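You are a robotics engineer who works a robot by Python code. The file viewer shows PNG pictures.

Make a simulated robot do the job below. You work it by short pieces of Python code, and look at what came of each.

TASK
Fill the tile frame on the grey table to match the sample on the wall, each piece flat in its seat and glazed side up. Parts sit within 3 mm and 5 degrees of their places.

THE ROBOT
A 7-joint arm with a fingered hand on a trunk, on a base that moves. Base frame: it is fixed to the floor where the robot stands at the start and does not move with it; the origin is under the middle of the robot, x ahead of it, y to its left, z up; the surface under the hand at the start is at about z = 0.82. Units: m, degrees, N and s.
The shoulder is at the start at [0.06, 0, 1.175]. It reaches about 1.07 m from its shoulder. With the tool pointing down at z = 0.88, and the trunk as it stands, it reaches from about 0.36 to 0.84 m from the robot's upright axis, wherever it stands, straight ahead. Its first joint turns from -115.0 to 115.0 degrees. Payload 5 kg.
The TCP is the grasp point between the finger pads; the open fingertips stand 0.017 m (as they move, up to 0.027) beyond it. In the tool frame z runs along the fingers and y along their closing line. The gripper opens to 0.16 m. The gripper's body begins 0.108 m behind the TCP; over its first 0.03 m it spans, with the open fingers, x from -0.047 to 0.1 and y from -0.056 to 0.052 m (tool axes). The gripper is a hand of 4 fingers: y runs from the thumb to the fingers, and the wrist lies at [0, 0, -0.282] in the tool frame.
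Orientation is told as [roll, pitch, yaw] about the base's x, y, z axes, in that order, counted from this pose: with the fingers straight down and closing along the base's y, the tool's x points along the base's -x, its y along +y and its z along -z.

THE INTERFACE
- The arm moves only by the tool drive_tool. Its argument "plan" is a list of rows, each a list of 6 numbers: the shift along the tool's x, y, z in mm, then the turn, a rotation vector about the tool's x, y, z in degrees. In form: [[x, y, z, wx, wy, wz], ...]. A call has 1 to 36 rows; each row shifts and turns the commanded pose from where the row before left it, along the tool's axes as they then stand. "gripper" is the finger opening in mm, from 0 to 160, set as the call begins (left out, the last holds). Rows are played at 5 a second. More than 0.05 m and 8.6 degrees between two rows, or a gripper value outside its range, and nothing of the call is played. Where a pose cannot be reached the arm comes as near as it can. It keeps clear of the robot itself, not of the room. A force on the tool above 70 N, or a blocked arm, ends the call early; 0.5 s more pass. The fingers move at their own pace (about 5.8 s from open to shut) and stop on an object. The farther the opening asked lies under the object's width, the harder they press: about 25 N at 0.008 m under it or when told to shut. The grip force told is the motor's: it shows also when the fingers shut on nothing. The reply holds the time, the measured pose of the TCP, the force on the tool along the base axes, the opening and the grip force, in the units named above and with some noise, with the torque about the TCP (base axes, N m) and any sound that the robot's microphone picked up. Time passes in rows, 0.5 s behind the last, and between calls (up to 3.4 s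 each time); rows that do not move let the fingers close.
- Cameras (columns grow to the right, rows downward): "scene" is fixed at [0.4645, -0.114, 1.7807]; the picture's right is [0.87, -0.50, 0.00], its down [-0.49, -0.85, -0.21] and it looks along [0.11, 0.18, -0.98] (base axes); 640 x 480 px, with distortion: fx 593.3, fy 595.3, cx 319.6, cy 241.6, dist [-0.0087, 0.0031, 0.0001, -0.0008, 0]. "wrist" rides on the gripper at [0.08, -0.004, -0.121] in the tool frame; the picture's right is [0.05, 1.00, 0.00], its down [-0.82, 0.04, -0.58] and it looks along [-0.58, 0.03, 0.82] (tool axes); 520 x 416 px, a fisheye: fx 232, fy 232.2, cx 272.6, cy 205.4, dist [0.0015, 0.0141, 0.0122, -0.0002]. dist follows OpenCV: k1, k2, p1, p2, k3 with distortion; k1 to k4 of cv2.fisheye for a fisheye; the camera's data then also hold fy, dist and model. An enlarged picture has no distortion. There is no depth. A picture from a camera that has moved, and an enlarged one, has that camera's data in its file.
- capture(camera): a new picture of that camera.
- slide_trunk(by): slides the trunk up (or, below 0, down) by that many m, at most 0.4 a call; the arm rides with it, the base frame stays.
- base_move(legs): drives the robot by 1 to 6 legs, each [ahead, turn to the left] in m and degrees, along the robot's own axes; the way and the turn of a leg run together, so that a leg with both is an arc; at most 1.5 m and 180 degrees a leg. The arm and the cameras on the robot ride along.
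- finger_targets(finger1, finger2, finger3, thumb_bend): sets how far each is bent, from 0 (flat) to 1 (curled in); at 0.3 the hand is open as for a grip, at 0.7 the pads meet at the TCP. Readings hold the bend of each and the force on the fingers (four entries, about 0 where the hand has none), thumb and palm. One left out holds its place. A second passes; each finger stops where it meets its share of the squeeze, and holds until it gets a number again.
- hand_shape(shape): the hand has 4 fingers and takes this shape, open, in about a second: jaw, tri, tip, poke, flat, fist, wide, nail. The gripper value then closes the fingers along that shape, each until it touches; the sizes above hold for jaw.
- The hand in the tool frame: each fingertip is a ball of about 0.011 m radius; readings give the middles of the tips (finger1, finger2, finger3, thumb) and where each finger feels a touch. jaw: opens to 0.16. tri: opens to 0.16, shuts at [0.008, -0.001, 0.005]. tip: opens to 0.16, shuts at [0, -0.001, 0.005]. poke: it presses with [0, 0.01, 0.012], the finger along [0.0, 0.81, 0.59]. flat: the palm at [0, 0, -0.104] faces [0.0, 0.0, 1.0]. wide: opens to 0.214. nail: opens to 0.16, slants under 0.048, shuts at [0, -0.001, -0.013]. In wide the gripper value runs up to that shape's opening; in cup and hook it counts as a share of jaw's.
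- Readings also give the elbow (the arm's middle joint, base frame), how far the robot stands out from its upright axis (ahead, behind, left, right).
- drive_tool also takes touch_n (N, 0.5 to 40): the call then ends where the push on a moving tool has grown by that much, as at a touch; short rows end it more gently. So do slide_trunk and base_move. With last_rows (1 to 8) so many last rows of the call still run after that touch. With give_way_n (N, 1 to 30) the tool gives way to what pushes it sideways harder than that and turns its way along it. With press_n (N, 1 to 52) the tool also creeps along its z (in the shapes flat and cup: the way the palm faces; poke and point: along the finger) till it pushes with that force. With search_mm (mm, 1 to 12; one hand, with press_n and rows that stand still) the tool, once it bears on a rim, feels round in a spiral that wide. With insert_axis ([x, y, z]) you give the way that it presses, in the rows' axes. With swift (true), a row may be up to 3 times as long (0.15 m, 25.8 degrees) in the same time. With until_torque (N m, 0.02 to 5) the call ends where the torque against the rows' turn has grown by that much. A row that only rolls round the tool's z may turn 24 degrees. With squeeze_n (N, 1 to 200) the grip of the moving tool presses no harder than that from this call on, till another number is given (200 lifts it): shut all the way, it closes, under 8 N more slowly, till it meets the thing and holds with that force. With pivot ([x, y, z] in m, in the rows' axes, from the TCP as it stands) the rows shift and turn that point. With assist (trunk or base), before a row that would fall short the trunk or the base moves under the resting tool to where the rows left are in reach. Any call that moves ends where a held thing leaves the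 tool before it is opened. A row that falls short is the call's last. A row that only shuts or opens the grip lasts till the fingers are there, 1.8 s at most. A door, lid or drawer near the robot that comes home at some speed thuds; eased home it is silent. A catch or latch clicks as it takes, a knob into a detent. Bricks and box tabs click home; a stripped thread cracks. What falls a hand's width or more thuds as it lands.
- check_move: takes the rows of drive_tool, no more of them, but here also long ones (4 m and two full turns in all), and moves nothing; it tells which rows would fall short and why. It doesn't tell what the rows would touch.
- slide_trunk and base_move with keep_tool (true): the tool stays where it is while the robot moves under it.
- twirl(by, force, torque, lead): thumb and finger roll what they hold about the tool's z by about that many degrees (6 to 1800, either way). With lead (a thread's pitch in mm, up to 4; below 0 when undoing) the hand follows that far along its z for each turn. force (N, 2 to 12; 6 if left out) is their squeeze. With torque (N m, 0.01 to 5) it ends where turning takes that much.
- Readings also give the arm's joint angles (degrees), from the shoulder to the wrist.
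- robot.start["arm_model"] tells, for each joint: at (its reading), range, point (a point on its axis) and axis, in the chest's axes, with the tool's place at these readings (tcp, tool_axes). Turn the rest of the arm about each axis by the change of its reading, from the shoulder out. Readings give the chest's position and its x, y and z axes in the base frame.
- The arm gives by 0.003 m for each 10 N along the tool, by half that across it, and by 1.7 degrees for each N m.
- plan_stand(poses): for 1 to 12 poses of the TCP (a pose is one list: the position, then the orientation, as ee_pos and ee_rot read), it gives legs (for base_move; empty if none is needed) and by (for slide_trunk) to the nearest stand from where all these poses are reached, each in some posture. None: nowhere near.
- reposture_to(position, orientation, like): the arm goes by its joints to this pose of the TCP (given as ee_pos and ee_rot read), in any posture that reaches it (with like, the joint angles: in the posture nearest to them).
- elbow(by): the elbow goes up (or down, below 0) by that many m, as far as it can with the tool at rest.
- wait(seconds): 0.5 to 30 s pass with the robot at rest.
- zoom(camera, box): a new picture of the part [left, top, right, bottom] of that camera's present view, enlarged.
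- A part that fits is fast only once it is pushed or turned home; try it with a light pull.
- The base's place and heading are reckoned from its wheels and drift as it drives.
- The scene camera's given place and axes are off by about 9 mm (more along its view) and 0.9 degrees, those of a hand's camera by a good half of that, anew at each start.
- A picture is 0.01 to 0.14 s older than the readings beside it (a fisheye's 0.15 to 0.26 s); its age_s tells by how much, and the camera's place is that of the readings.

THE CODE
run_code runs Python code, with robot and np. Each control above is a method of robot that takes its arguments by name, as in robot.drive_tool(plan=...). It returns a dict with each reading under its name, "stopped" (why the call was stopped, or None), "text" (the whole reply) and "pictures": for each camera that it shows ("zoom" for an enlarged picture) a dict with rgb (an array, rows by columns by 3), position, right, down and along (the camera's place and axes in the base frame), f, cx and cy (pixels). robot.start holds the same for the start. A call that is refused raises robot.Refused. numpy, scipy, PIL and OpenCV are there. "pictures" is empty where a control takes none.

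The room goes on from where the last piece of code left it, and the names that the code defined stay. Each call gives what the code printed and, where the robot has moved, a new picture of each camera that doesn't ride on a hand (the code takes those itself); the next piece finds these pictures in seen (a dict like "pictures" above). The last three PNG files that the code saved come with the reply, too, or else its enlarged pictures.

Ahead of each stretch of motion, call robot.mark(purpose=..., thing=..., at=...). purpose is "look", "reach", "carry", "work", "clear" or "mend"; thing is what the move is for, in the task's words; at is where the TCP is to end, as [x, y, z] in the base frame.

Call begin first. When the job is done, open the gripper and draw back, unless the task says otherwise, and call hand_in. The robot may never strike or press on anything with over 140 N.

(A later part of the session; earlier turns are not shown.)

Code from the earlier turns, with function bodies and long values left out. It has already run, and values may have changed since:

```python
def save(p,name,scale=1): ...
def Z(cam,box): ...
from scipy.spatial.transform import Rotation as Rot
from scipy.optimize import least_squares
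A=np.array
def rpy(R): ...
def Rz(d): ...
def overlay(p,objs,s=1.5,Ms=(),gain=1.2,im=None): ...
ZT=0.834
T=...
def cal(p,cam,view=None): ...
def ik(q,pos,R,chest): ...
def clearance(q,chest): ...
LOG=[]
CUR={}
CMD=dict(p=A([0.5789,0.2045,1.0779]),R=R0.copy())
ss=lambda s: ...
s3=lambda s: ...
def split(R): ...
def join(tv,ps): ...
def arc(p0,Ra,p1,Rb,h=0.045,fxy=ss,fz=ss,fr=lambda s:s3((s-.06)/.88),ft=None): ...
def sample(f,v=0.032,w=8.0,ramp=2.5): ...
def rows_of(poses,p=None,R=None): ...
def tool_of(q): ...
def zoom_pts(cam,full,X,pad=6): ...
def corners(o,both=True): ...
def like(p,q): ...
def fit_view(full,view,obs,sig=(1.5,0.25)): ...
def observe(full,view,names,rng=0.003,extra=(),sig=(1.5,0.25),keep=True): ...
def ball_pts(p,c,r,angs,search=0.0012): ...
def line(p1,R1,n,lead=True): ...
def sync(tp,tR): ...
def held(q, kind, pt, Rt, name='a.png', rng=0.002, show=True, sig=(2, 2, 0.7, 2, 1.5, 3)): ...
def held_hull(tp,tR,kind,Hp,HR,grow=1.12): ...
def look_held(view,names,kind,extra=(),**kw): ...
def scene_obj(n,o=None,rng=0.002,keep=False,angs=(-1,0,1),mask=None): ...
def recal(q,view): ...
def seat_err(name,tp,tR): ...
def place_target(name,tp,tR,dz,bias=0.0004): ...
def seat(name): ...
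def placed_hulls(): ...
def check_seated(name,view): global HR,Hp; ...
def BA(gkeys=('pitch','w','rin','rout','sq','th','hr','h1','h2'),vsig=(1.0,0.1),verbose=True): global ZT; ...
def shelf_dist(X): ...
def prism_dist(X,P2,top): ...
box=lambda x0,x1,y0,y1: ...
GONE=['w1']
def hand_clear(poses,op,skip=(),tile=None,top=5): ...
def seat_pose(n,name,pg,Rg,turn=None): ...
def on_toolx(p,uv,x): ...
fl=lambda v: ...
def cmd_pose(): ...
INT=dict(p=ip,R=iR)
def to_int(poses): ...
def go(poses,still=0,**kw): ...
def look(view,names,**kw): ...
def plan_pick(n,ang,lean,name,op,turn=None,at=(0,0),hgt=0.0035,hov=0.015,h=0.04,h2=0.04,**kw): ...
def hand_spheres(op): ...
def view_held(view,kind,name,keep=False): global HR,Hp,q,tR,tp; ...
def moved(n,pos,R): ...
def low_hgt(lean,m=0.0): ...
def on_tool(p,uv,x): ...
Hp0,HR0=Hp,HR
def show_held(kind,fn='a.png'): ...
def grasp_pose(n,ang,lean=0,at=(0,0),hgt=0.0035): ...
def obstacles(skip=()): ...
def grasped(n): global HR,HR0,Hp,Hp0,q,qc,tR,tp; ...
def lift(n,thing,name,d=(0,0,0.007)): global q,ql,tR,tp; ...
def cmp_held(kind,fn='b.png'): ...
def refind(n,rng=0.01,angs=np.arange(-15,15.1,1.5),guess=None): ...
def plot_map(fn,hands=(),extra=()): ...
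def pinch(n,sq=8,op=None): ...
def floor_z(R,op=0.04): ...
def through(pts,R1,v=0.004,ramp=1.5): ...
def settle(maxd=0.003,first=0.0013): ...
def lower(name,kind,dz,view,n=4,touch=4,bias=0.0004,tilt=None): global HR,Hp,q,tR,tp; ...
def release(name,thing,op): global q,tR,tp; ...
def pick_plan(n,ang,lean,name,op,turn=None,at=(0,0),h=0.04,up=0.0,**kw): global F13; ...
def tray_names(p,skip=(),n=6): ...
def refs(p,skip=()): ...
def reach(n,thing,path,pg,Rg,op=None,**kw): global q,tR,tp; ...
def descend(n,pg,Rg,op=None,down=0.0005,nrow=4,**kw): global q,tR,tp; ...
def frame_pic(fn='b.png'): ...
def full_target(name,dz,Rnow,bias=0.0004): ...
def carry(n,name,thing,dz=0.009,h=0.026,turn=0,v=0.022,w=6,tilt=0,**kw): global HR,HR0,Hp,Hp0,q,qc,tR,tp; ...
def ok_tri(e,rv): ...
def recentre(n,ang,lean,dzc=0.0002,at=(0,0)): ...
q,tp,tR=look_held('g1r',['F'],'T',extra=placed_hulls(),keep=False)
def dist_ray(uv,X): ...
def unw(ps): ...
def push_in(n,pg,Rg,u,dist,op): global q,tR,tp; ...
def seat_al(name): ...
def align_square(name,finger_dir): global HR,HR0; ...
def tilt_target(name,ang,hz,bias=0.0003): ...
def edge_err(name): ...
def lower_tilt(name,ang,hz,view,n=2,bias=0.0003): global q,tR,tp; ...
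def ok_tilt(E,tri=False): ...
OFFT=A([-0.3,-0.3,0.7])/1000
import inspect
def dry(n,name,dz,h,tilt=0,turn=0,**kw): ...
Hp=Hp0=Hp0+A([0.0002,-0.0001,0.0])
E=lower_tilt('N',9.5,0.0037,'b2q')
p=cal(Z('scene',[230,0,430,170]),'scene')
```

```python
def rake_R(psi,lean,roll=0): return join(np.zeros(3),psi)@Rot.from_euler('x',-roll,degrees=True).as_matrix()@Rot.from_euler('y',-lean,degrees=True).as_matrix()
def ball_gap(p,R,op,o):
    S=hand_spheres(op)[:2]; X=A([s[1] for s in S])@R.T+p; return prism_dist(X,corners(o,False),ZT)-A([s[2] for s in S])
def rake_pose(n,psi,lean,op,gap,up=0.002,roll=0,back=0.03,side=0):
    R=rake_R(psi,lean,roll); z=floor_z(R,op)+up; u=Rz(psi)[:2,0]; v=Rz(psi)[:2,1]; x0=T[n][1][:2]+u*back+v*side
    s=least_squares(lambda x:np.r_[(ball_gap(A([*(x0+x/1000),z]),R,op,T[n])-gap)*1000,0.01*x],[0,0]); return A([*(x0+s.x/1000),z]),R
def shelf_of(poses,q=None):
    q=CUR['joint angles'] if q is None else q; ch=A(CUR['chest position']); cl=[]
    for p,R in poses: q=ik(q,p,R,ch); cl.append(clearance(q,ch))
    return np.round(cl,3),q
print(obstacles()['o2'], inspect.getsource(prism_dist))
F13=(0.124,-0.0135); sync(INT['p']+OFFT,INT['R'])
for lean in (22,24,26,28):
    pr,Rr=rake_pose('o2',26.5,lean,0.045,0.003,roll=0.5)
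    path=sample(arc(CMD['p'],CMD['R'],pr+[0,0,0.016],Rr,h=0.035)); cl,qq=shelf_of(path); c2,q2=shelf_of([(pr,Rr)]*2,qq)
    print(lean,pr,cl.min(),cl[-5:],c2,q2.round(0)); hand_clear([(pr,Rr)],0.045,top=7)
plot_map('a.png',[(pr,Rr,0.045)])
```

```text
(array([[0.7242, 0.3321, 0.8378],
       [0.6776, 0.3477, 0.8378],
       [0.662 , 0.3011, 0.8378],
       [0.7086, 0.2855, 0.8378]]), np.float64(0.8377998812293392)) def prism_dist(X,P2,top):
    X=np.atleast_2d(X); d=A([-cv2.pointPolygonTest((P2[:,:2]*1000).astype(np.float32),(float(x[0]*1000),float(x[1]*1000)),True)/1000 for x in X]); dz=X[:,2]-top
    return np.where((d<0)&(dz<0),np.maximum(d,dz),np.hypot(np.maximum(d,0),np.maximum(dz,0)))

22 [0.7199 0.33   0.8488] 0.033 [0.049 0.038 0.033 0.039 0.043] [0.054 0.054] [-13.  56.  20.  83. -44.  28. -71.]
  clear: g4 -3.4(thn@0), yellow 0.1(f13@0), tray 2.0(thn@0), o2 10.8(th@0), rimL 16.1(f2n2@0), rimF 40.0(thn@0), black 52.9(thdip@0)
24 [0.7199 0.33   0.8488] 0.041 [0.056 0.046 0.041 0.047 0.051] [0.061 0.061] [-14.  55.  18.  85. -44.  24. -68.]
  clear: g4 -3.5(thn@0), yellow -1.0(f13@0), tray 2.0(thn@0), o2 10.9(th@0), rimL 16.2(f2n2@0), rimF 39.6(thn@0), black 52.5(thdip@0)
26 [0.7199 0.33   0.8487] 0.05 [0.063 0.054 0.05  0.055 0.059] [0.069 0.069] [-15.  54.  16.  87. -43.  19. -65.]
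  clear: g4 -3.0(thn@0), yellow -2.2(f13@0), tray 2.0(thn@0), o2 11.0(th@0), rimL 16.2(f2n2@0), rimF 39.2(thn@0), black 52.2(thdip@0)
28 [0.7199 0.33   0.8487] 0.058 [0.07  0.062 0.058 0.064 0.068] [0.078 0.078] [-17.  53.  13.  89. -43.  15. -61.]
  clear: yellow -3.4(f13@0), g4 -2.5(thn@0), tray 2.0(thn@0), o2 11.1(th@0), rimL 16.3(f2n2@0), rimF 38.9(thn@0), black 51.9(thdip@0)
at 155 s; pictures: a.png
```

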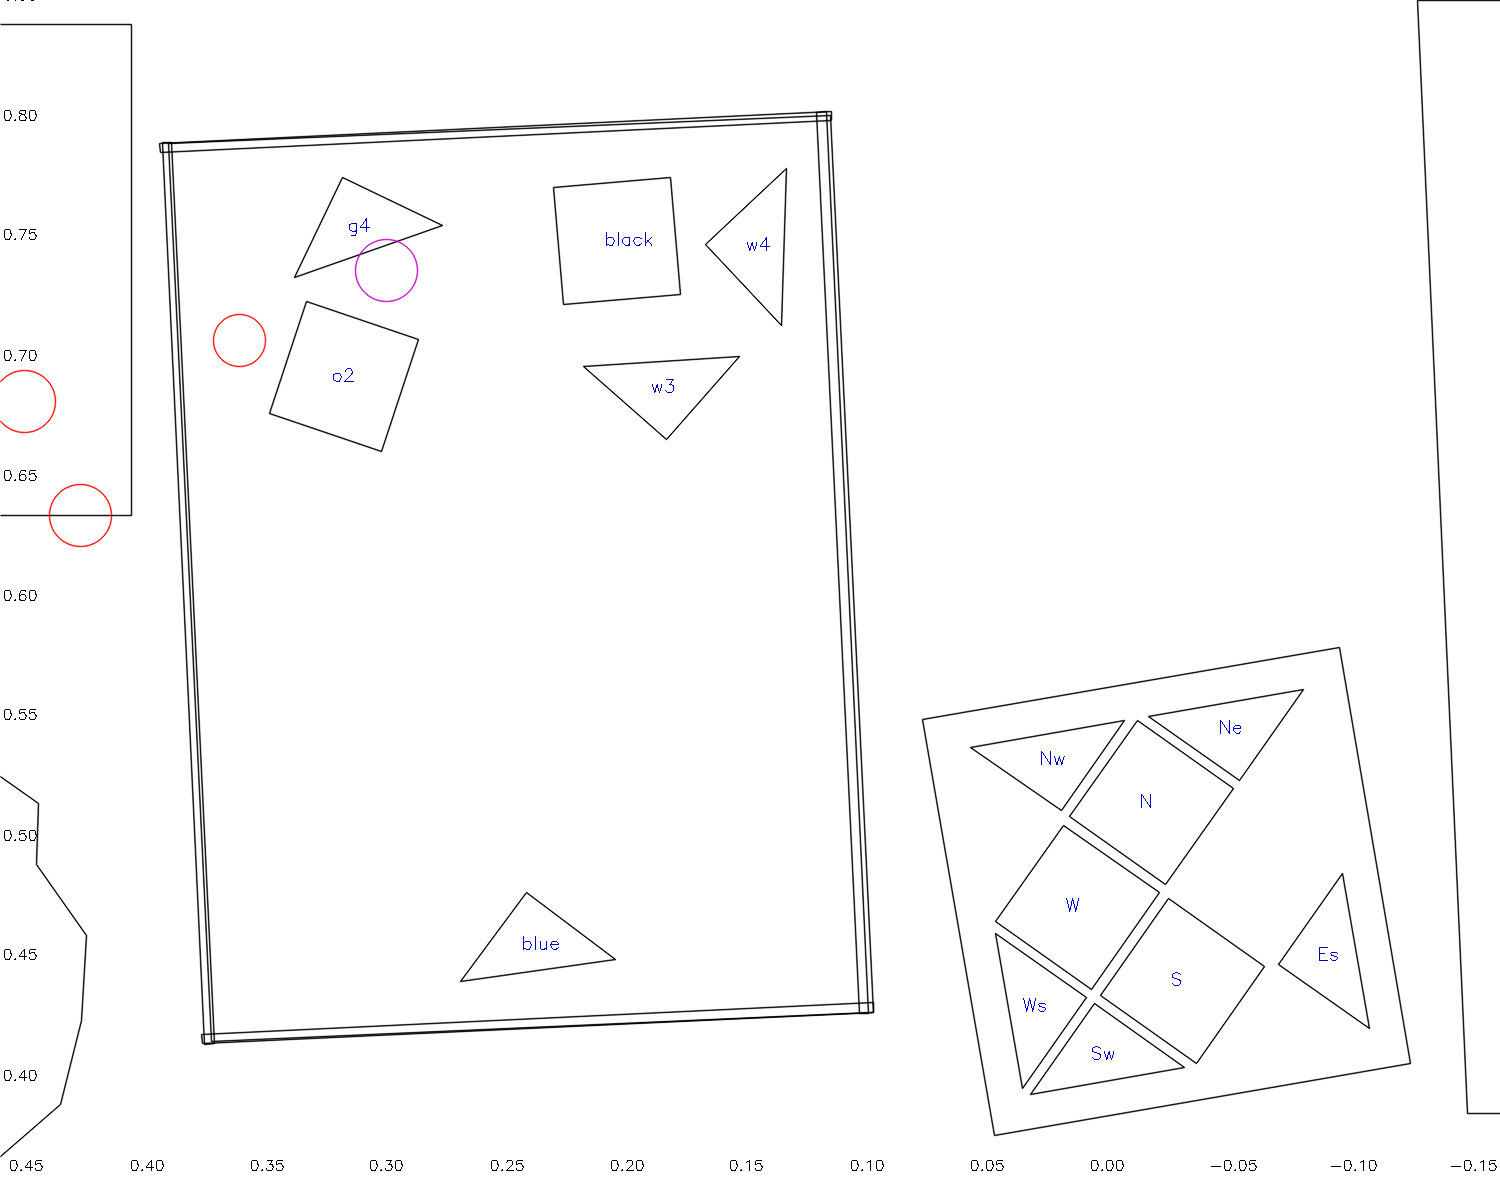

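```python
def rake_pose(n,psi,lean,op,gap,up=0.002,roll=0,back=0.03,side=0):
    R=rake_R(psi,lean,roll); z=floor_z(R,op)+up; u=Rz(psi)[:2,0]; v=Rz(psi)[:2,1]; x0=T[n][1][:2]+u*back+v*side
    s=least_squares(lambda x:np.r_[(ball_gap(A([*x,z]),R,op,T[n])-gap)*1000,10*(x-x0)],x0,diff_step=1e-4,x_scale=0.003); return A([*s.x,z]),R
def hop(p0,Ra,p1,Rb,h,a=0.3,fxy=ss,fr=lambda s:s3((s-.06)/.88),ft=None,fz=ss):
    # early, low hop: the bump peaks at s=a
    f=arc(p0,Ra,p1,Rb,0,fxy,fz,fr,ft); b=(1-a)/a; m=a*(1-a)**b
    return lambda s:(f(s)[0]+[0,0,h*s*(1-s)**b/m],f(s)[1])
print(obstacles()['yellow'])
for op in (0.045,0.052):
  for lean in (24,26):
    pr,Rr=rake_pose('o2',26.5,lean,op,0.003,roll=1)
    path=sample(hop(CMD['p'],CMD['R'],pr+[0,0,0.016],rake_R(26.5,lean+3,1),0.028,ft=lambda s:s3((s-.06)/.78))); cl,qq=shelf_of(path); c2,q2=shelf_of([(pr,Rr)]*2,qq)
    print(op,lean,pr,len(path),cl.min(),cl[-5:],c2,q2.round(0)); hand_clear([(pr,Rr)],op,top=6); hand_clear(path,op,top=7)
plot_map('a.png',[(pr,Rr,op)])
```

```text
(array([[0.635, 0.405],
       [0.84 , 0.405],
       [0.84 , 0.6  ],
       [0.635, 0.6  ]]), 0.838)
0.045 24 [0.7091 0.3242 0.8491] 17 0.071 [0.092 0.084 0.077 0.072 0.071] [0.068 0.068] [-14.  53.  17.  88. -42.  22. -68.]
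  clear: tray 2.0(thn@0), o2 3.0(th@0), yellow 4.1(f13@0), g4 8.4(thn@0), rimL 21.1(f2n2@0), black 48.0(thdip@0)
  clear: frame 2.8(thn@0), N 5.5(th@0), Nw 7.6(f2n@0), o2 12.2(f2n@15), g4 15.4(thn@16), yellow 16.7(f13@16), S 17.0(th@0)
0.045 26 [0.7089 0.324  0.8491] 17 0.08 [0.1   0.093 0.086 0.081 0.08 ] [0.077 0.077] [-16.  52.  15.  90. -41.  17. -65.]
  clear: tray 2.0(thn@0), o2 3.0(th@0), yellow 3.3(f13@0), g4 8.1(thn@0), rimL 21.2(f2n2@0), black 47.6(thdip@0)
  clear: frame 2.8(thn@0), N 5.5(th@0), Nw 7.6(f2n@0), o2 12.4(f2n@15), yellow 15.6(f13@16), g4 15.7(thn@16), S 17.0(th@0)
0.052 24 [0.7059 0.3225 0.8492] 16 0.073 [0.096 0.087 0.079 0.075 0.073] [0.07 0.07] [-14.  53.  17.  89. -41.  21. -67.]
  clear: tray 2.0(thn@0), o2 3.0(th@0), yellow 6.3(f13@0), g4 11.5(thn@0), rimL 19.6(f2n2@0), black 44.0(thdip@0)
  clear: frame 2.6(thn@0), N 8.2(th@0), Nw 8.6(f2n@0), o2 12.1(f2n@14), S 16.9(th@0), g4 17.1(thn@15), w3 17.5(thn@11)
0.052 26 [0.7058 0.3224 0.8491] 16 0.082 [0.104 0.096 0.089 0.084 0.082] [0.079 0.079] [-16.  52.  14.  91. -40.  16. -65.]
  clear: tray 2.0(thn@0), o2 3.0(th@0), yellow 5.6(f13@0), g4 11.2(thn@0), rimL 19.8(f2n2@0), black 43.5(thdip@0)
  clear: frame 2.6(thn@0), N 8.2(th@0), Nw 8.6(f2n@0), o2 12.4(f2n@14), S 16.9(th@0), yellow 17.0(f13@15), w3 17.1(thn@11)
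at 155 s; pictures: a.png
```

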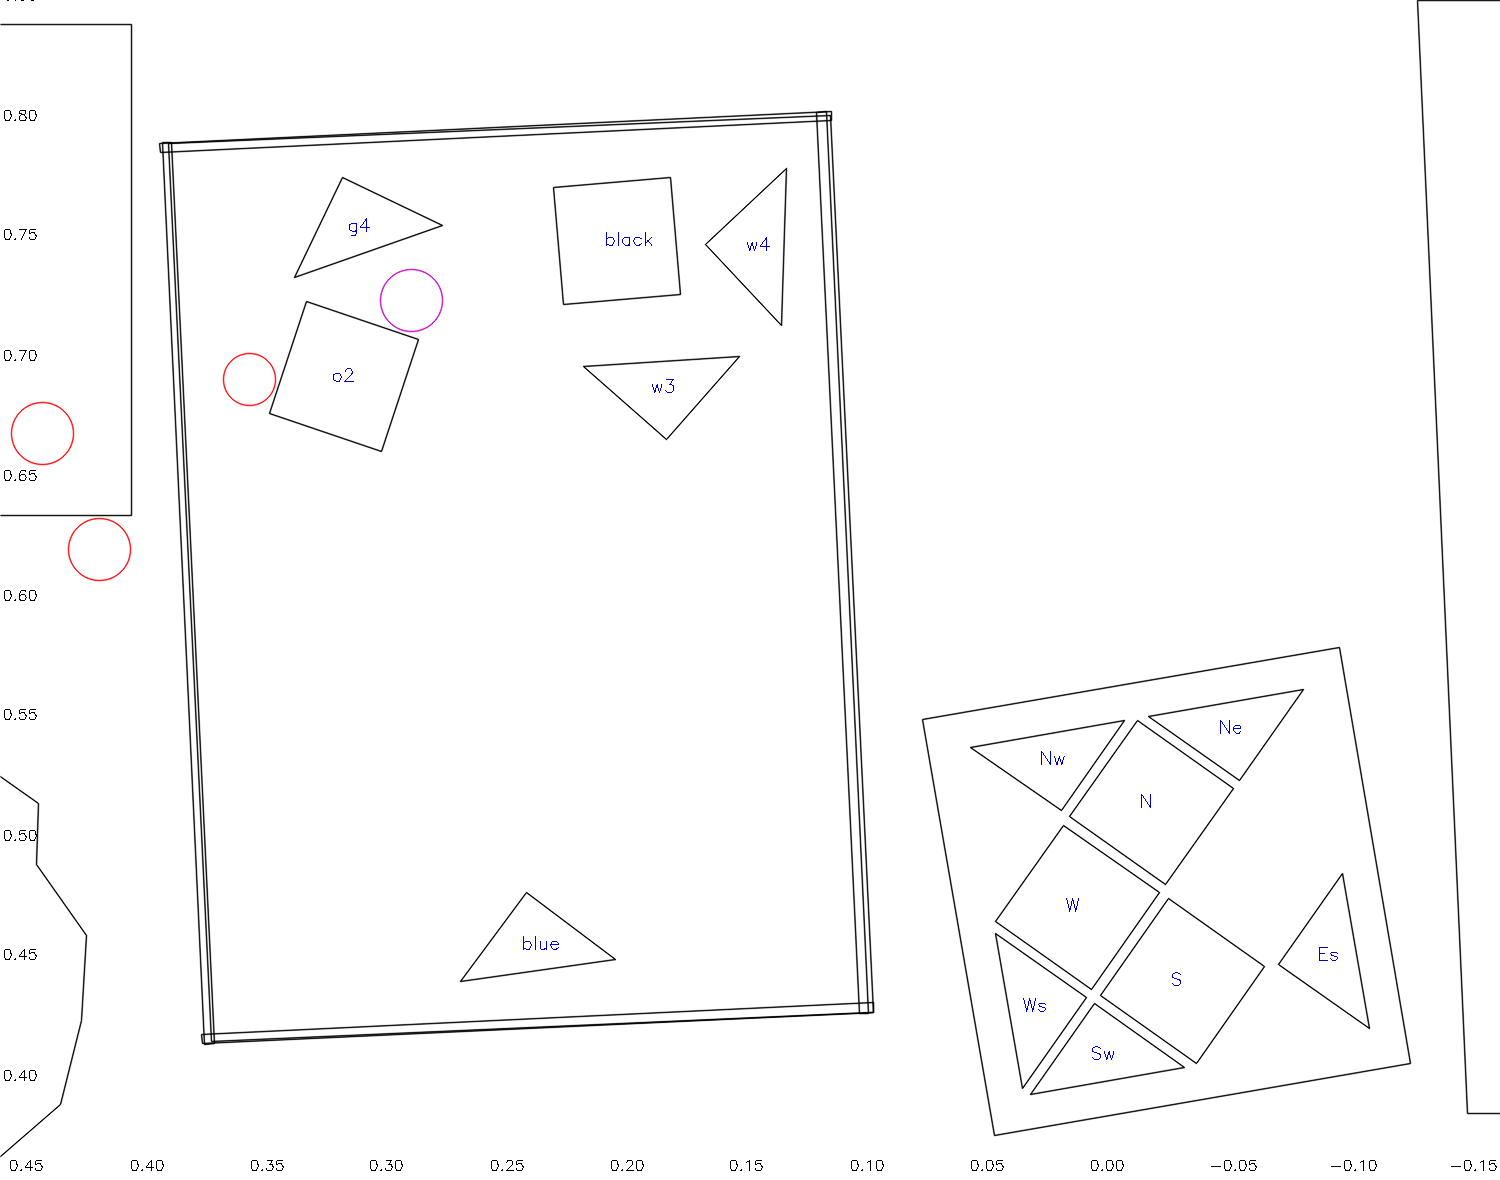

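```python
BALL=A([0,-0.0015,0.005])
def rake_path(p0,psi0,lean0,d,lean1,op,dpsi=0,up=0.002,up1=None,roll=0,roll1=None,v=0.012,bow=(0,0),fl_=lambda s:s,ramp=3):
    # the middle between the two balls moves by d, the hand uprights on the way
    b0=p0+rake_R(psi0,lean0,roll)@BALL; up1=up if up1 is None else up1; roll1=roll if roll1 is None else roll1
    def f(s):
        R=rake_R(psi0+dpsi*s3(s),lean0+(lean1-lean0)*fl_(s),roll+(roll1-roll)*s); xy=b0[:2]+A(d)*s+A(bow)*4*s*(1-s)-(R@BALL)[:2]
        return A([*xy,floor_z(R,op)+up+(up1-up)*s]),R
    return sample(f,v=v,w=4,ramp=ramp)
op=0.046; pr,Rr=rake_pose('o2',26.5,25,op,0.003,roll=1)
path=sample(hop(CMD['p'],CMD['R'],pr+[0,0,0.016],rake_R(26.5,27.5,1),0.028,ft=lambda s:s3((s-.06)/.78))); cl,qq=shelf_of(path); print(cl); hand_clear(path,0.055,top=7)
print(robot.check_move(plan=rows_of(path))['text'])
rp=rake_path(pr,26.5,25,(-0.124,-0.045),8,op,roll=1,roll1=0.4); c2,q2=shelf_of([(pr,Rr)]+rp,qq); print(len(rp),c2,q2.round(0)); hand_clear(rp,op,['o2'],top=7)
pe=T['o2'][1]+[-0.120,-0.043,0]; T['tmp']=['S',pe,T['o2'][2]]; GONE.append('tmp')
pg2,Rg2=grasp_pose('tmp',180,(0,0.4),(0,0),0); pg2[2]=floor_z(Rg2,0.056); print(pg2,rpy(Rg2))
p2=sample(arc(*rp[-1],pg2+[0,0,0.016],Rg2,h=0.008,fz=lambda s:s3(s*2))); print(shelf_of(p2+[(pg2,Rg2)],q2)); F13=(0.098,0.004); hand_clear([(pg2,Rg2)],0.056,['o2']); F13=(0.124,-0.0135); del T['tmp']; GONE.remove('tmp')
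```

```text
[0.277 0.269 0.249 0.228 0.208 0.188 0.169 0.151 0.135 0.122 0.112 0.103 0.094 0.086 0.079 0.075 0.073]
  clear: frame 2.0(thn@0), Nw 8.4(f2n@0), N 9.1(th@0), o2 13.0(f2n@14), g4 15.3(thn@16), w3 15.6(thn@11), yellow 16.6(f13@16)
every row is in reach
fingertips at the last pose, as now bent (base frame): [[0.625, 0.42, 0.864], [0.694, 0.36, 0.859], [0.675, 0.441, 0.89], [0.728, 0.29, 0.86]]
14 [0.073 0.073 0.074 0.075 0.077 0.079 0.081 0.084 0.087 0.09  0.093 0.096 0.099 0.101 0.102] [-11.  46.  21. 101. -39.  35. -74.]
  clear: tray 2.0(thn@0), yellow 5.4(f13@0), g4 10.7(thn@0), rimL 14.3(f13@9), w3 44.9(thdip@4), teal 45.1(f13@13), black 45.2(thdip@2)
[0.5726 0.2738 0.8451] [ 0.4     0.     71.5333]
(array([0.099, 0.095, 0.089, 0.085, 0.081, 0.078, 0.075, 0.073, 0.074, 0.081]), array([  -5.1525,   51.729 ,   31.4024,   95.0773,  -49.1638,   51.1311, -121.612 ]))
  clear: tray 0.0(thn@0), blue 11.3(f13@0), rimL 29.5(f13@0), rimN 34.7(f13@0), w3 74.7(thpip@0)
at 155 s; pictures: scene
```

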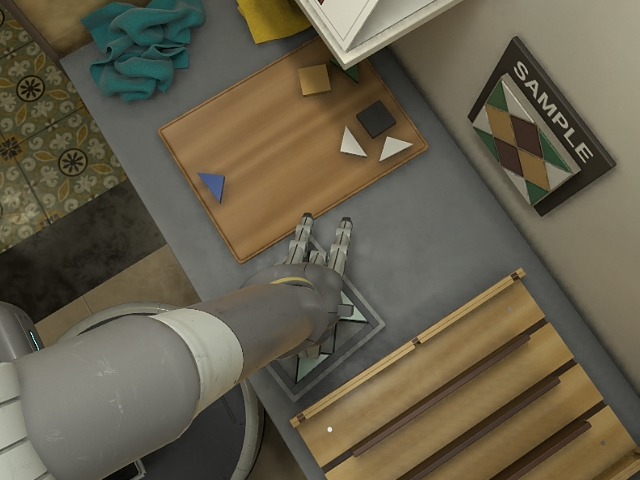

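```python
reach('o2','ochre square tile',path,pr,Rr); frame_pic(); scene_obj('N',('S',*seat('N')))
def wview(fn='a.png',names=None,s=2.2):
    w=robot.capture(camera='wrist')['pictures']['wrist']; save(overlay(like(w,q),[T[n] for n in (names or T) if n not in GONE and n!='F'],s),fn)
wview()
```

```text
t 159.1 stop None pos [0.7079, 0.3245, 0.8635] rot [0.9, -27.7, 25.9] F [0.3, -0.2, 0.2] open 0.0547 ff [0.0, 0.1, 0.1, 0.1, 0.1, 0.0]
  tips [-0.0005, 0.0382, 0.0061] [0.0, -0.0396, 0.0039] q [-16.1, 50.3, 13.8, 92.3, -41.6, 15.1, -62.4] chest 1.1755 shelf 0.075 {'mean force': [-0.04, 0.15, 0.01], "joints allow a turn about the tool's z of": [330.0, -130.0]}
o2h86 {'o2': 4, 'g4': 2, 'black': 4, 'w3': 3, 'w4': 3} v [ 1.75 -0.36 -1.27  0.07 -0.08  0.13] med 0.08 p90 0.18
  tool by vision [0.7069 0.324  0.8633] [  1.09 -27.44  25.82] vis-cmd [-1.6  0.1 -1.8] vis-int [-1.94 -0.16 -1.1  -0.05  0.03 -0.18]
  hover error mm [-1.6  0.1 14.2]
  scene N 4 d mm [0.07 0.23 0.  ] dyaw 0.01
at 159 s; pictures: scene, b.png, a.png
```

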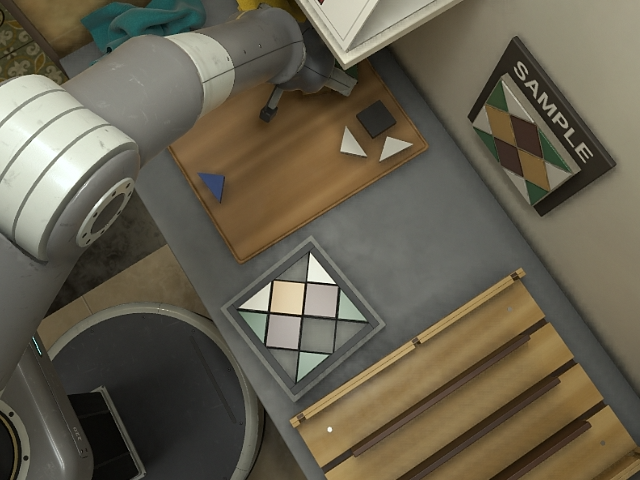

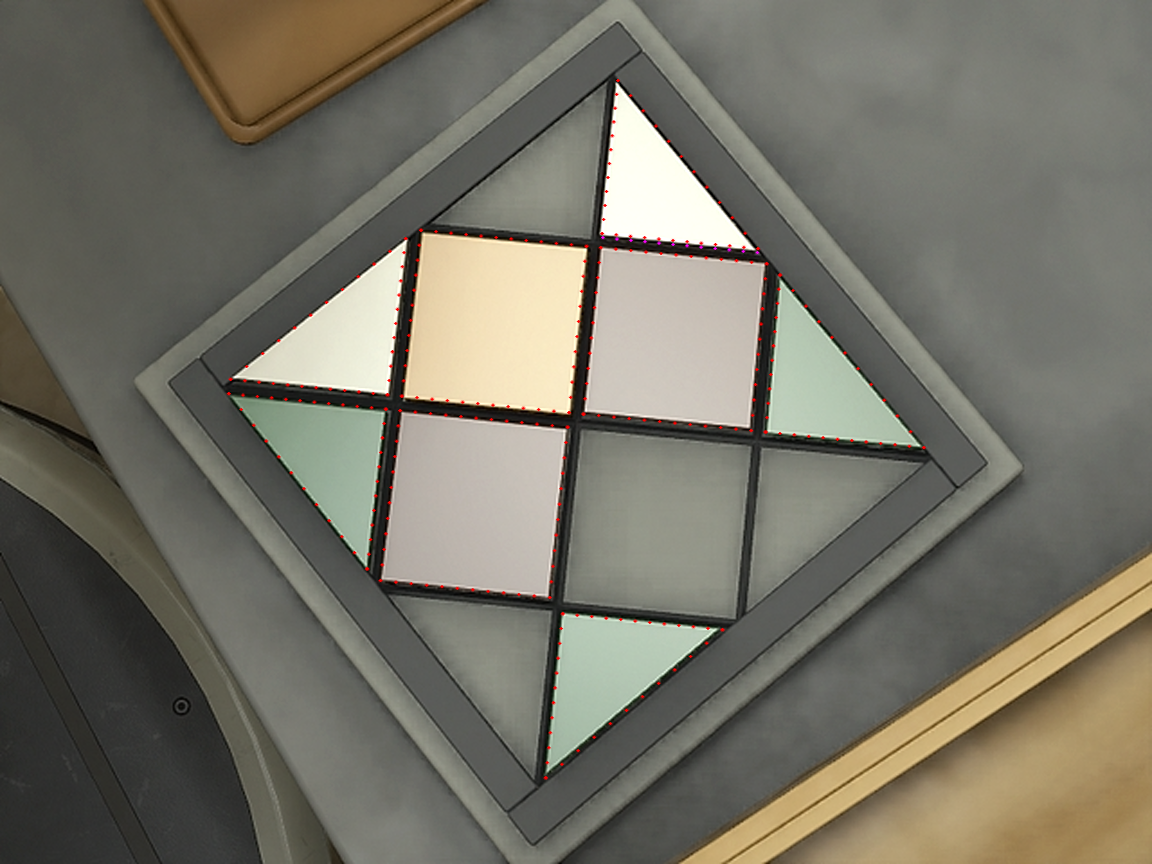

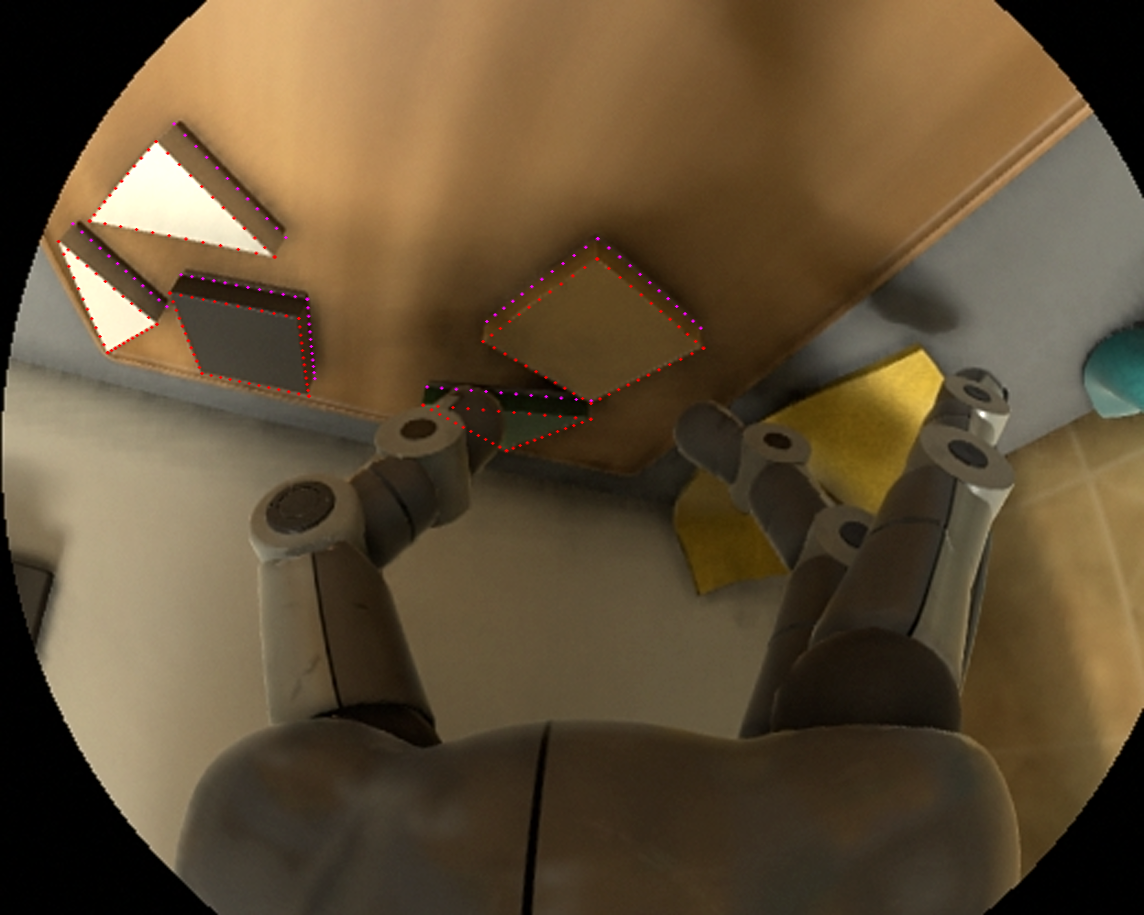

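```python
def do_rake(n,thing,pr,Rr,rp,op,zoff=None,nrow=4):
    global q,tp,tR
    sync([tp[0],tp[1],INT['p'][2]+((tp[2]-INT['p'][2])*0.6 if zoff is None else zoff)],INT['R'])
    P=line(pr,Rr,nrow)+rp; c,_=shelf_of(P); print(c); assert c.min()>0.064; hand_clear(P,op/1000,[n],top=7)
    txt=robot.check_move(plan=rows_of(P))['text']; assert txt.startswith('every row is in reach'),txt
    robot.mark(purpose='work',thing=thing,at=fl(rp[-1][0])); r=go(P,still=3,**({'gripper':op} if abs(CUR['opening']*1000-op)>2.5 else {})); assert not r['stopped']
    b0=pr+Rr@BALL; b1=rp[-1][0]+rp[-1][1]@BALL; D=Rz(split(rp[-1][1])[1]-split(Rr)[1]); pos=b1+D@(T[n][1]-b0)-(b1-b0)/np.linalg.norm(b1-b0)*0.003; pos[2]=ZT
    hull=corners((T[n][0],pos,D@T[n][2])); q,tp,tR=look(n+'r%d'%len(LOG),tray_names(pos,[n])+['F'],keep=False,extra=placed_hulls()); return pos,D@T[n][2]
rp=rake_path(pr,26.5,25,(-0.123,-0.040),4,0.046,roll=1,roll1=0.4,up1=0.0014)
gs=do_rake('o2','ochre square tile',pr,Rr,rp,46); refind('o2',guess=gs); wview('b.png')
```

```text
[0.072 0.069 0.071 0.073 0.073 0.073 0.073 0.073 0.074 0.074 0.075 0.076 0.077 0.079 0.081 0.082 0.083 0.084]
  clear: tray 1.4(thn@17), yellow 4.0(f13@3), g4 8.7(thn@2), rimL 16.2(f13@14), teal 42.7(f13@17), black 45.7(thdip@6), w3 46.2(thdip@8)
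t 163.4 stop None pos [0.5898, 0.2842, 0.8487] rot [0.1, -4.0, 26.6] F [-0.1, 0.7, 0.5] open 0.0455 ff [0.0, 0.8, 0.0, 0.0, 0.7, 0.1]
  tips [-0.0005, 0.0328, 0.0064] [-0.0003, -0.036, 0.0036] q [-11.2, 48.9, 22.9, 95.4, -39.8, 43.3, -78.9] chest 1.1755 shelf 0.081 {'mean force': [0.93, 0.4, 1.24], 'touch': [None, [0.0075, 0.027, 0.0099], None, [0.0077, -0.0284, 0.0092]], "joints allow a turn about the tool's z of": [330.0, -100.0]}
o2r87 {'w3': 2, 'g4': 3, 'w4': 3, 'F': 0} v [ 1.19 -1.26 -0.94 -0.03  0.    0.04] med 0.05 p90 0.14
  tool by vision [0.5892 0.2847 0.8482] [ 0.28 -3.94 26.5 ] vis-cmd [2.1 0.  1.2] vis-int [ 0.18 -0.15  0.57 -0.13 -0.    0.02]
  held: edges 4 shift [-0.08  0.1   0.1   0.04 -0.05 -0.09] res [0.01 0.07 0.12 0.   0.01 0.06 0.03 0.09] in tool [14.39 -0.95  9.35]
o2 now [0.5773 0.2778 0.8378] -19.9
at 163 s; pictures: scene, a.png, b.png
```

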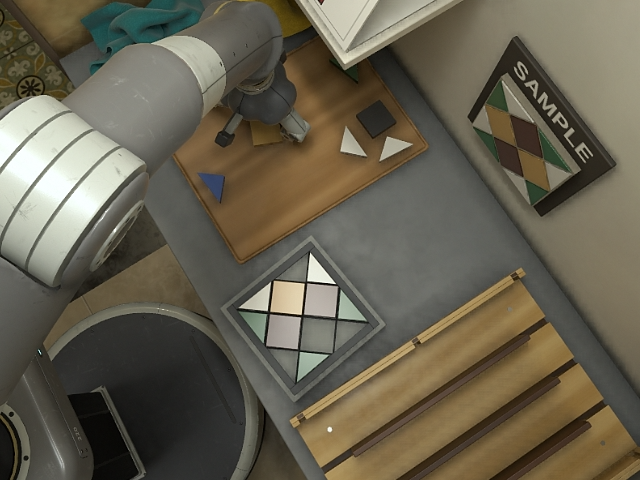

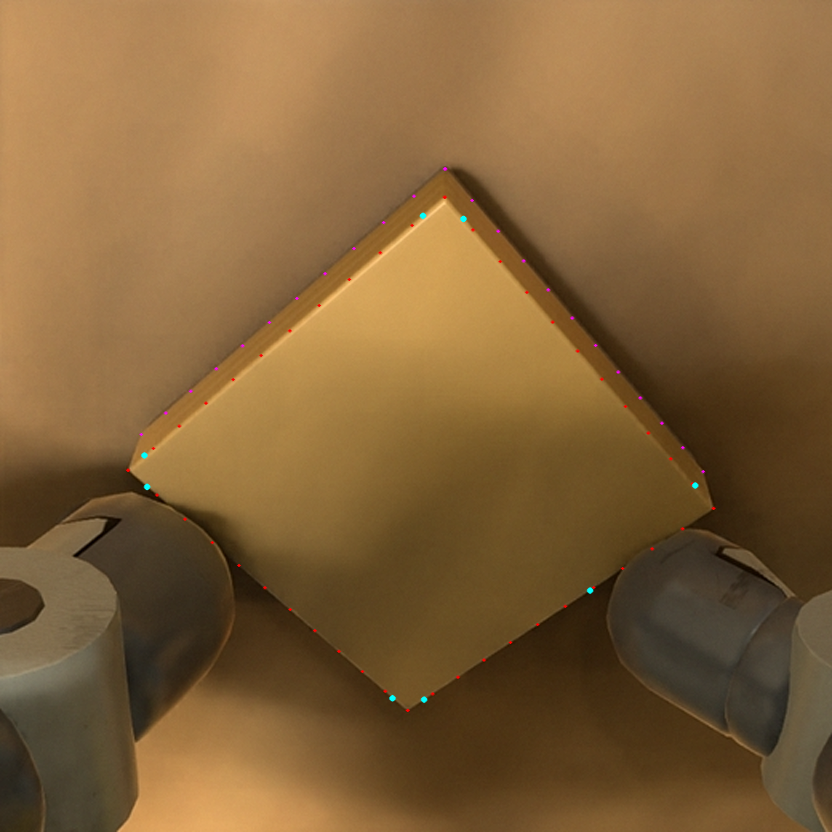

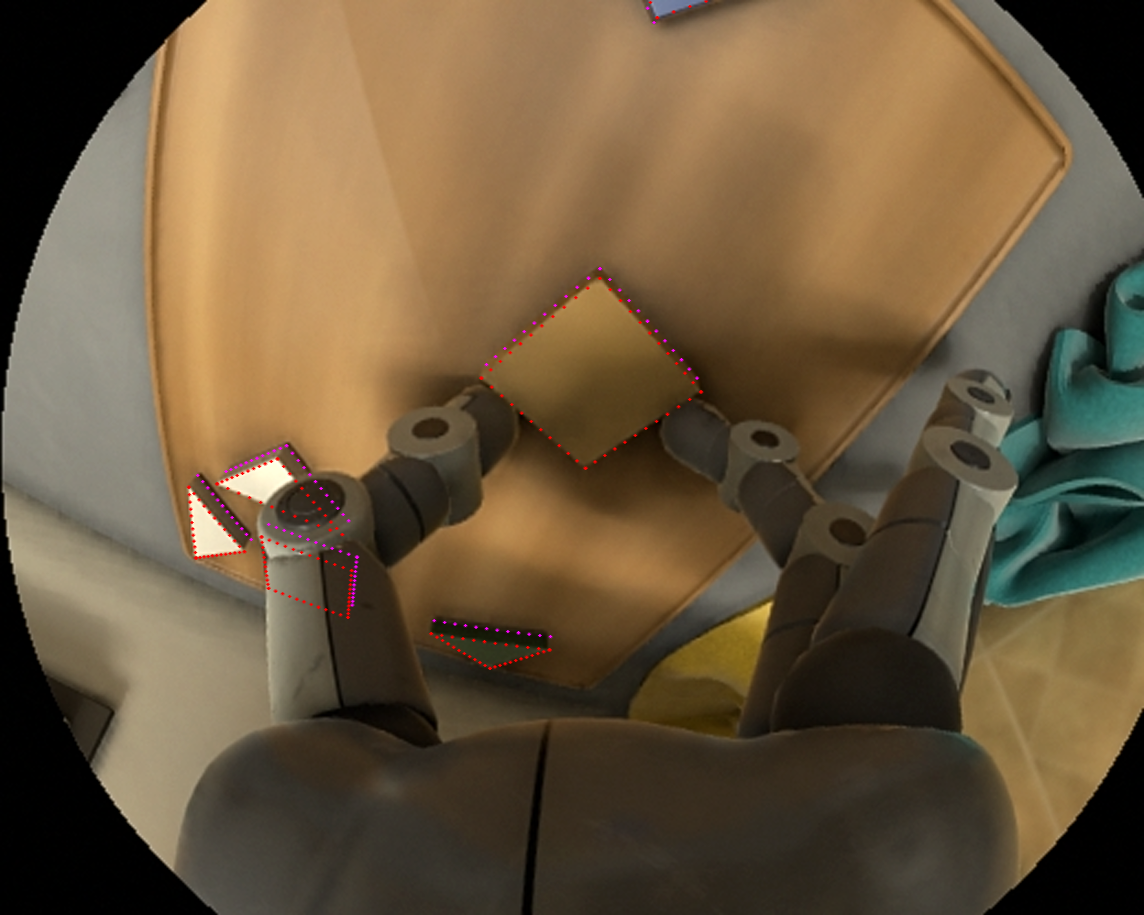

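```python
def re_plan(n,ang,lean,op,hov=0.008,h=0.014,at=(0,0),**kw):
    global F13
    F13=(0.124,-0.0135); pg,Rg=grasp_pose(n,ang,lean,at,0); pg[2]=floor_z(Rg,op); sync(tp,INT['R'])
    path=sample(arc(CMD['p'],CMD['R'],pg+[0,0,hov],Rg,h=h,**kw),v=0.012,w=8,ramp=2); print(pg,rpy(Rg).round(1),len(path),*shelf_of(path+[(pg,Rg)]))
    for P in path: hand_clear([P],op,top=2)
    F13=(0.098,0.004); hand_clear([(pg,Rg)],op); return pg,Rg,path
pg,Rg,path=re_plan('o2',180,(0.5,0.4),0.057,fr=lambda s:s3((s-.12)/.8))
```

```text
[0.5768 0.2779 0.8452] [ 0.4 -0.5 70.1] 9 [0.08  0.077 0.075 0.073 0.072 0.071 0.071 0.073 0.074 0.078] [  -5.2094   52.1502   31.5412   94.2495  -49.0002   51.1119 -120.5291]
  clear: o2 3.9(f2@0), tray 5.4(thn@0)
  clear: o2 6.7(f2n@0), tray 13.2(thn@0)
  clear: o2 6.8(f2n@0), tray 17.3(f2n@0)
  clear: o2 9.4(f2n@0), tray 19.1(f2n@0)
  clear: o2 10.5(f2n@0), tray 19.9(f2n@0)
  clear: o2 12.9(f2@0), tray 19.7(f2n@0)
  clear: o2 12.3(f2@0), tray 17.4(thn@0)
  clear: o2 8.2(f2@0), tray 10.8(thn@0)
  clear: o2 6.5(f2@0), tray 8.0(thn@0)
  clear: tray 0.0(thn@0), o2 3.6(f2@0), blue 19.2(f13@0), rimL 24.0(f13@0), rimN 39.2(f13@0)
at 163 s; pictures: none, as the robot has not moved
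```

```python
reach('o2','ochre square tile',path,pg,Rg,op=57)
ok=descend('o2',pg,Rg,nrow=3); print(ok, CUR.get('touch'))
if not ok: ok=settle(first=0.0008); print(ok)
if ok: ff=pinch('o2',8); print(ff, CUR.get('touch'), CUR['fingertips'])
```

```text
t 165.9 stop None pos [0.5767, 0.278, 0.8522] rot [0.1, -0.5, 70.0] F [0.5, -0.4, -0.9] open 0.0567 ff [0.0, 0.0, 0.1, 0.1, 0.0, 0.1]
  tips [0.0004, 0.0389, 0.006] [-0.0002, -0.0403, 0.0045] q [-5.2, 51.3, 31.6, 94.6, -48.8, 51.5, -120.5] chest 1.1755 shelf 0.076 {'mean force': [-0.2, -0.26, -0.08], "joints allow a turn about the tool's z of": [360.0, -60.0]}
o2h88 {'o2': 3, 'blue': 3, 'w3': 3, 'black': 4, 'w4': 3} v [ 1.49 -1.2  -0.2  -0.02  0.19  0.04] med 0.05 p90 0.17
  tool by vision [0.5758 0.2778 0.8517] [ 0.32 -0.39 69.98] vis-cmd [-0.9 -0.1 -1.5] vis-int [-0.77 -0.26 -0.89 -0.13 -0.03 -0.17]
  hover error mm [-0.9 -0.1  6.5]
t 167.0 stop None pos [0.5779, 0.2779, 0.8446] rot [0.1, -0.4, 70.0] F [0.4, -0.4, 0.7] open 0.0567 ff [0.1, 0.4, 0.1, 0.0, 0.0, 0.0]
  tips [0.0004, 0.0389, 0.006] [-0.0002, -0.0403, 0.0045] q [-5.3, 52.0, 31.3, 94.3, -49.0, 50.9, -120.3] chest 1.1755 shelf 0.078 {'mean force': [0.38, -0.32, 0.74], 'touch': [None, [0.0058, 0.0388, 0.0193], None, None], "joints allow a turn about the tool's z of": [360.0, -60.0]}
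o2g {'o2': 4, 'blue': 3, 'w3': 3, 'black': 4, 'w4': 3} v [ 0.77  0.39 -2.33  0.03  0.09  0.08] med 0.06 p90 0.32
  tool by vision [0.5767 0.2773 0.8453] [ 0.4  -0.39 69.95] vis-cmd [ 0.2 -0.5  0.6] vis-int [-0.52 -0.79  0.65 -0.11  0.04 -0.19]
  tile in tool [-0.59 -0.54  7.48] apex [-25.23 -25.02   7.48] err [ 0.58 -0.07 -0.09]
False [None, [0.0058, 0.0388, 0.0193], None, None]
t 167.7 stop None pos [0.5778, 0.2779, 0.8444] rot [0.1, -0.5, 70.0] F [0.9, -1.3, 2.2] open 0.0568 ff [0.0, 1.8, 0.0, 0.0, 0.8, 0.0]
  tips [0.0004, 0.0389, 0.006] [-0.0002, -0.0403, 0.0045] q [-5.3, 52.1, 31.3, 94.3, -49.0, 50.9, -120.3] chest 1.1756 shelf 0.078 {'mean force': [0.14, -0.02, 2.38], 'touch': [None, [0.0056, 0.0391, 0.0199], None, [0.0076, -0.0451, 0.0173]], "joints allow a turn about the tool's z of": [360.0, -60.0]}
True
t 169.4 stop None pos [0.5781, 0.2778, 0.8443] rot [-0.1, -0.4, 70.0] F [1.3, -0.1, 3.0] open 0.0452 ff [0.0, 7.2, 0.0, 0.0, 9.5, 0.0]
  tips [0.0008, 0.0336, 0.0064] [-0.0004, -0.0345, 0.0035] q [-5.5, 52.0, 31.1, 94.4, -49.1, 50.7, -120.0] chest 1.1756 shelf 0.079 {'mean force': [0.08, -0.17, 2.82], 'touch': [None, [0.0004, 0.0249, 0.006], None, [0.002, -0.0289, 0.0095]], "joints allow a turn about the tool's z of": [360.0, -60.0]}
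[0.18, 0.59, 0.22, 0.59] 7.6
o2c {'blue': 3, 'w3': 3, 'black': 4, 'w4': 3} v [ 2.93  0.11  0.   -0.1   0.05 -0.1 ] med 0.05 p90 0.15
  tool by vision [0.5767 0.2773 0.845 ] [ 0.05 -0.45 70.01] vis-cmd [-0.5 -0.8  1.2] vis-int [-0.49 -0.84  1.19 -0.16 -0.31 -0.13]
  held: edges 4 shift [-0.   -0.42  0.29  0.1   0.01  0.14] res [ 0.    0.19  0.17  0.1   0.19 -0.01  0.08  0.25] in tool [-0.2  -0.45  6.93]
[0.0, 7.2, 0.0, 0.0, 9.5, 0.0] [None, [0.0004, 0.0249, 0.006], None, [0.002, -0.0289, 0.0095]] [[0.0306, 0.105, 0.0002], [0.0008, 0.0336, 0.0064], [-0.0297, 0.102, 0.0019], [-0.0004, -0.0345, 0.0035]]
at 169 s; pictures: scene, a.png
```

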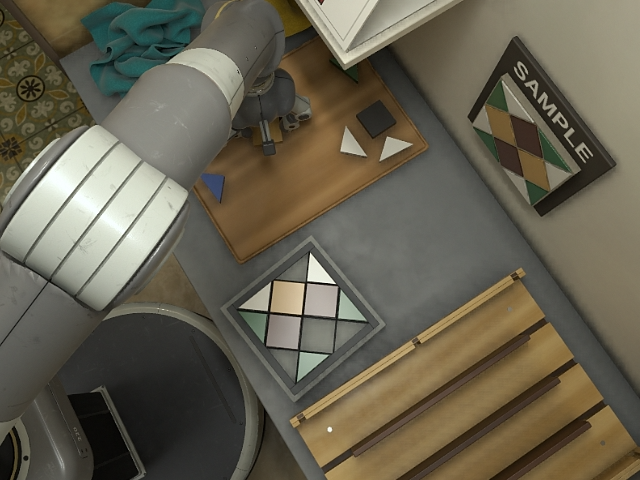

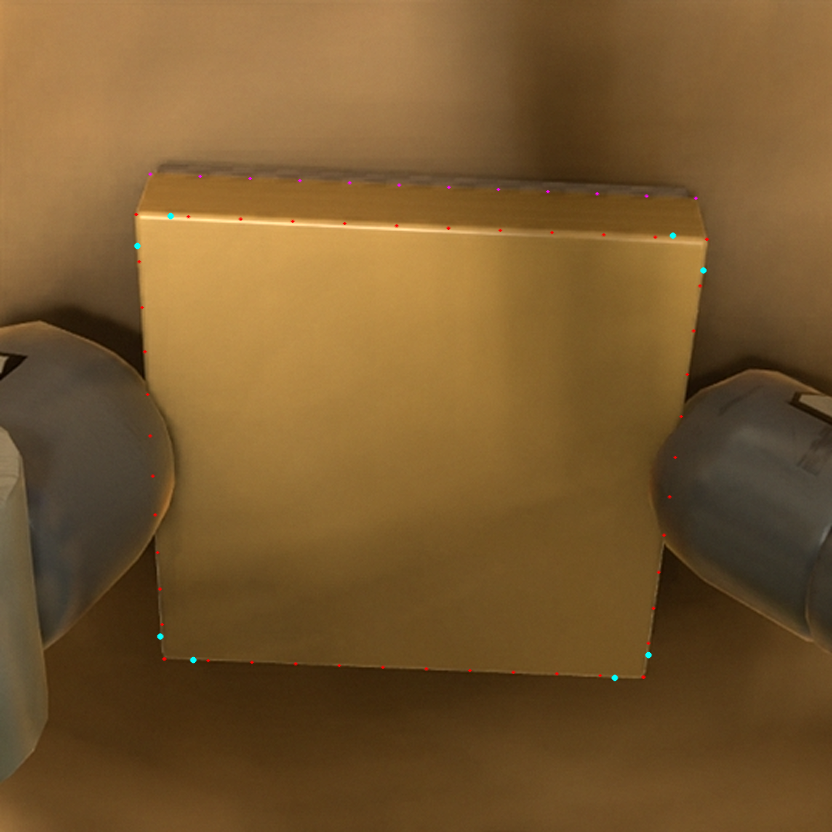

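```python
lift('o2','ochre square tile','E',d=(-0.001,0,0.011)); print(Hp0*1000, CUR.get('touch'))
align_square('E',144.8); F13=(0.098,0.004); Hp,HR=Hp0,HR0; OFFS=A([0.0009,0.0025,0.0003])
c=dry('o2','E',0.008,0.03,9.5,fxy=s3)
```

```text
t 170.6 stop None pos [0.5768, 0.2783, 0.8539] rot [0.2, -0.5, 70.0] F [0.4, 0.2, -0.8] open 0.0449 ff [0.0, 7.3, 0.0, 0.0, 7.0, 0.0]
  tips [0.0008, 0.0336, 0.0064] [-0.0004, -0.0345, 0.0035] q [-5.1, 51.0, 31.7, 94.7, -48.7, 51.7, -120.7] chest 1.1755 shelf 0.075 {'mean force': [-0.09, 0.24, -1.12], 'touch': [None, [0.0, 0.0248, 0.0064], None, [0.0002, -0.0245, 0.007]], "joints allow a turn about the tool's z of": [360.0, -60.0]}
[0.22, 0.59, 0.28, 0.59]
o2l {'blue': 3, 'w3': 3, 'black': 4, 'w4': 3} v [ 2.65 -1.26 -0.54 -0.05  0.08  0.04] med 0.05 p90 0.12
  tool by vision [0.5751 0.2781 0.8545] [ 0.26 -0.47 70.01] vis-cmd [-0.5  0.8 -1.5] vis-int [-1.04 -0.02 -0.35 -0.08 -0.12 -0.14]
  held: edges 4 shift [ 0.08 -0.45  0.63  0.07  0.27 -0.01] res [-0.1   0.05  0.06 -0.01  0.11 -0.17 -0.05  0.12] in tool [ 0.25 -0.53  6.3 ]
[-0.1957 -0.4498  6.9311] [None, [0.0, 0.0248, 0.0064], None, [0.0002, -0.0245, 0.007]]
target [ 0.4869 -0.0651  0.8672] [ 9.5 -0.3 54.5]
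20 shelf [0.072 0.071 0.073 0.076 0.08  0.084 0.088 0.094 0.104 0.118] [  40.   40.   33.  117.  -38.   47. -146.]
  clear: Ne 9.8(thn@14), N 11.6(thn@14), frame 17.4(thn@14), Nw 18.5(thn@12), S 20.1(tile@14)
  clear: frame 1.0(thn@2), N 3.3(tile@1), Es 4.2(tile@2), S 5.5(f2n@2), Ne 5.9(tile@1)
at 171 s; pictures: scene, b.png
```

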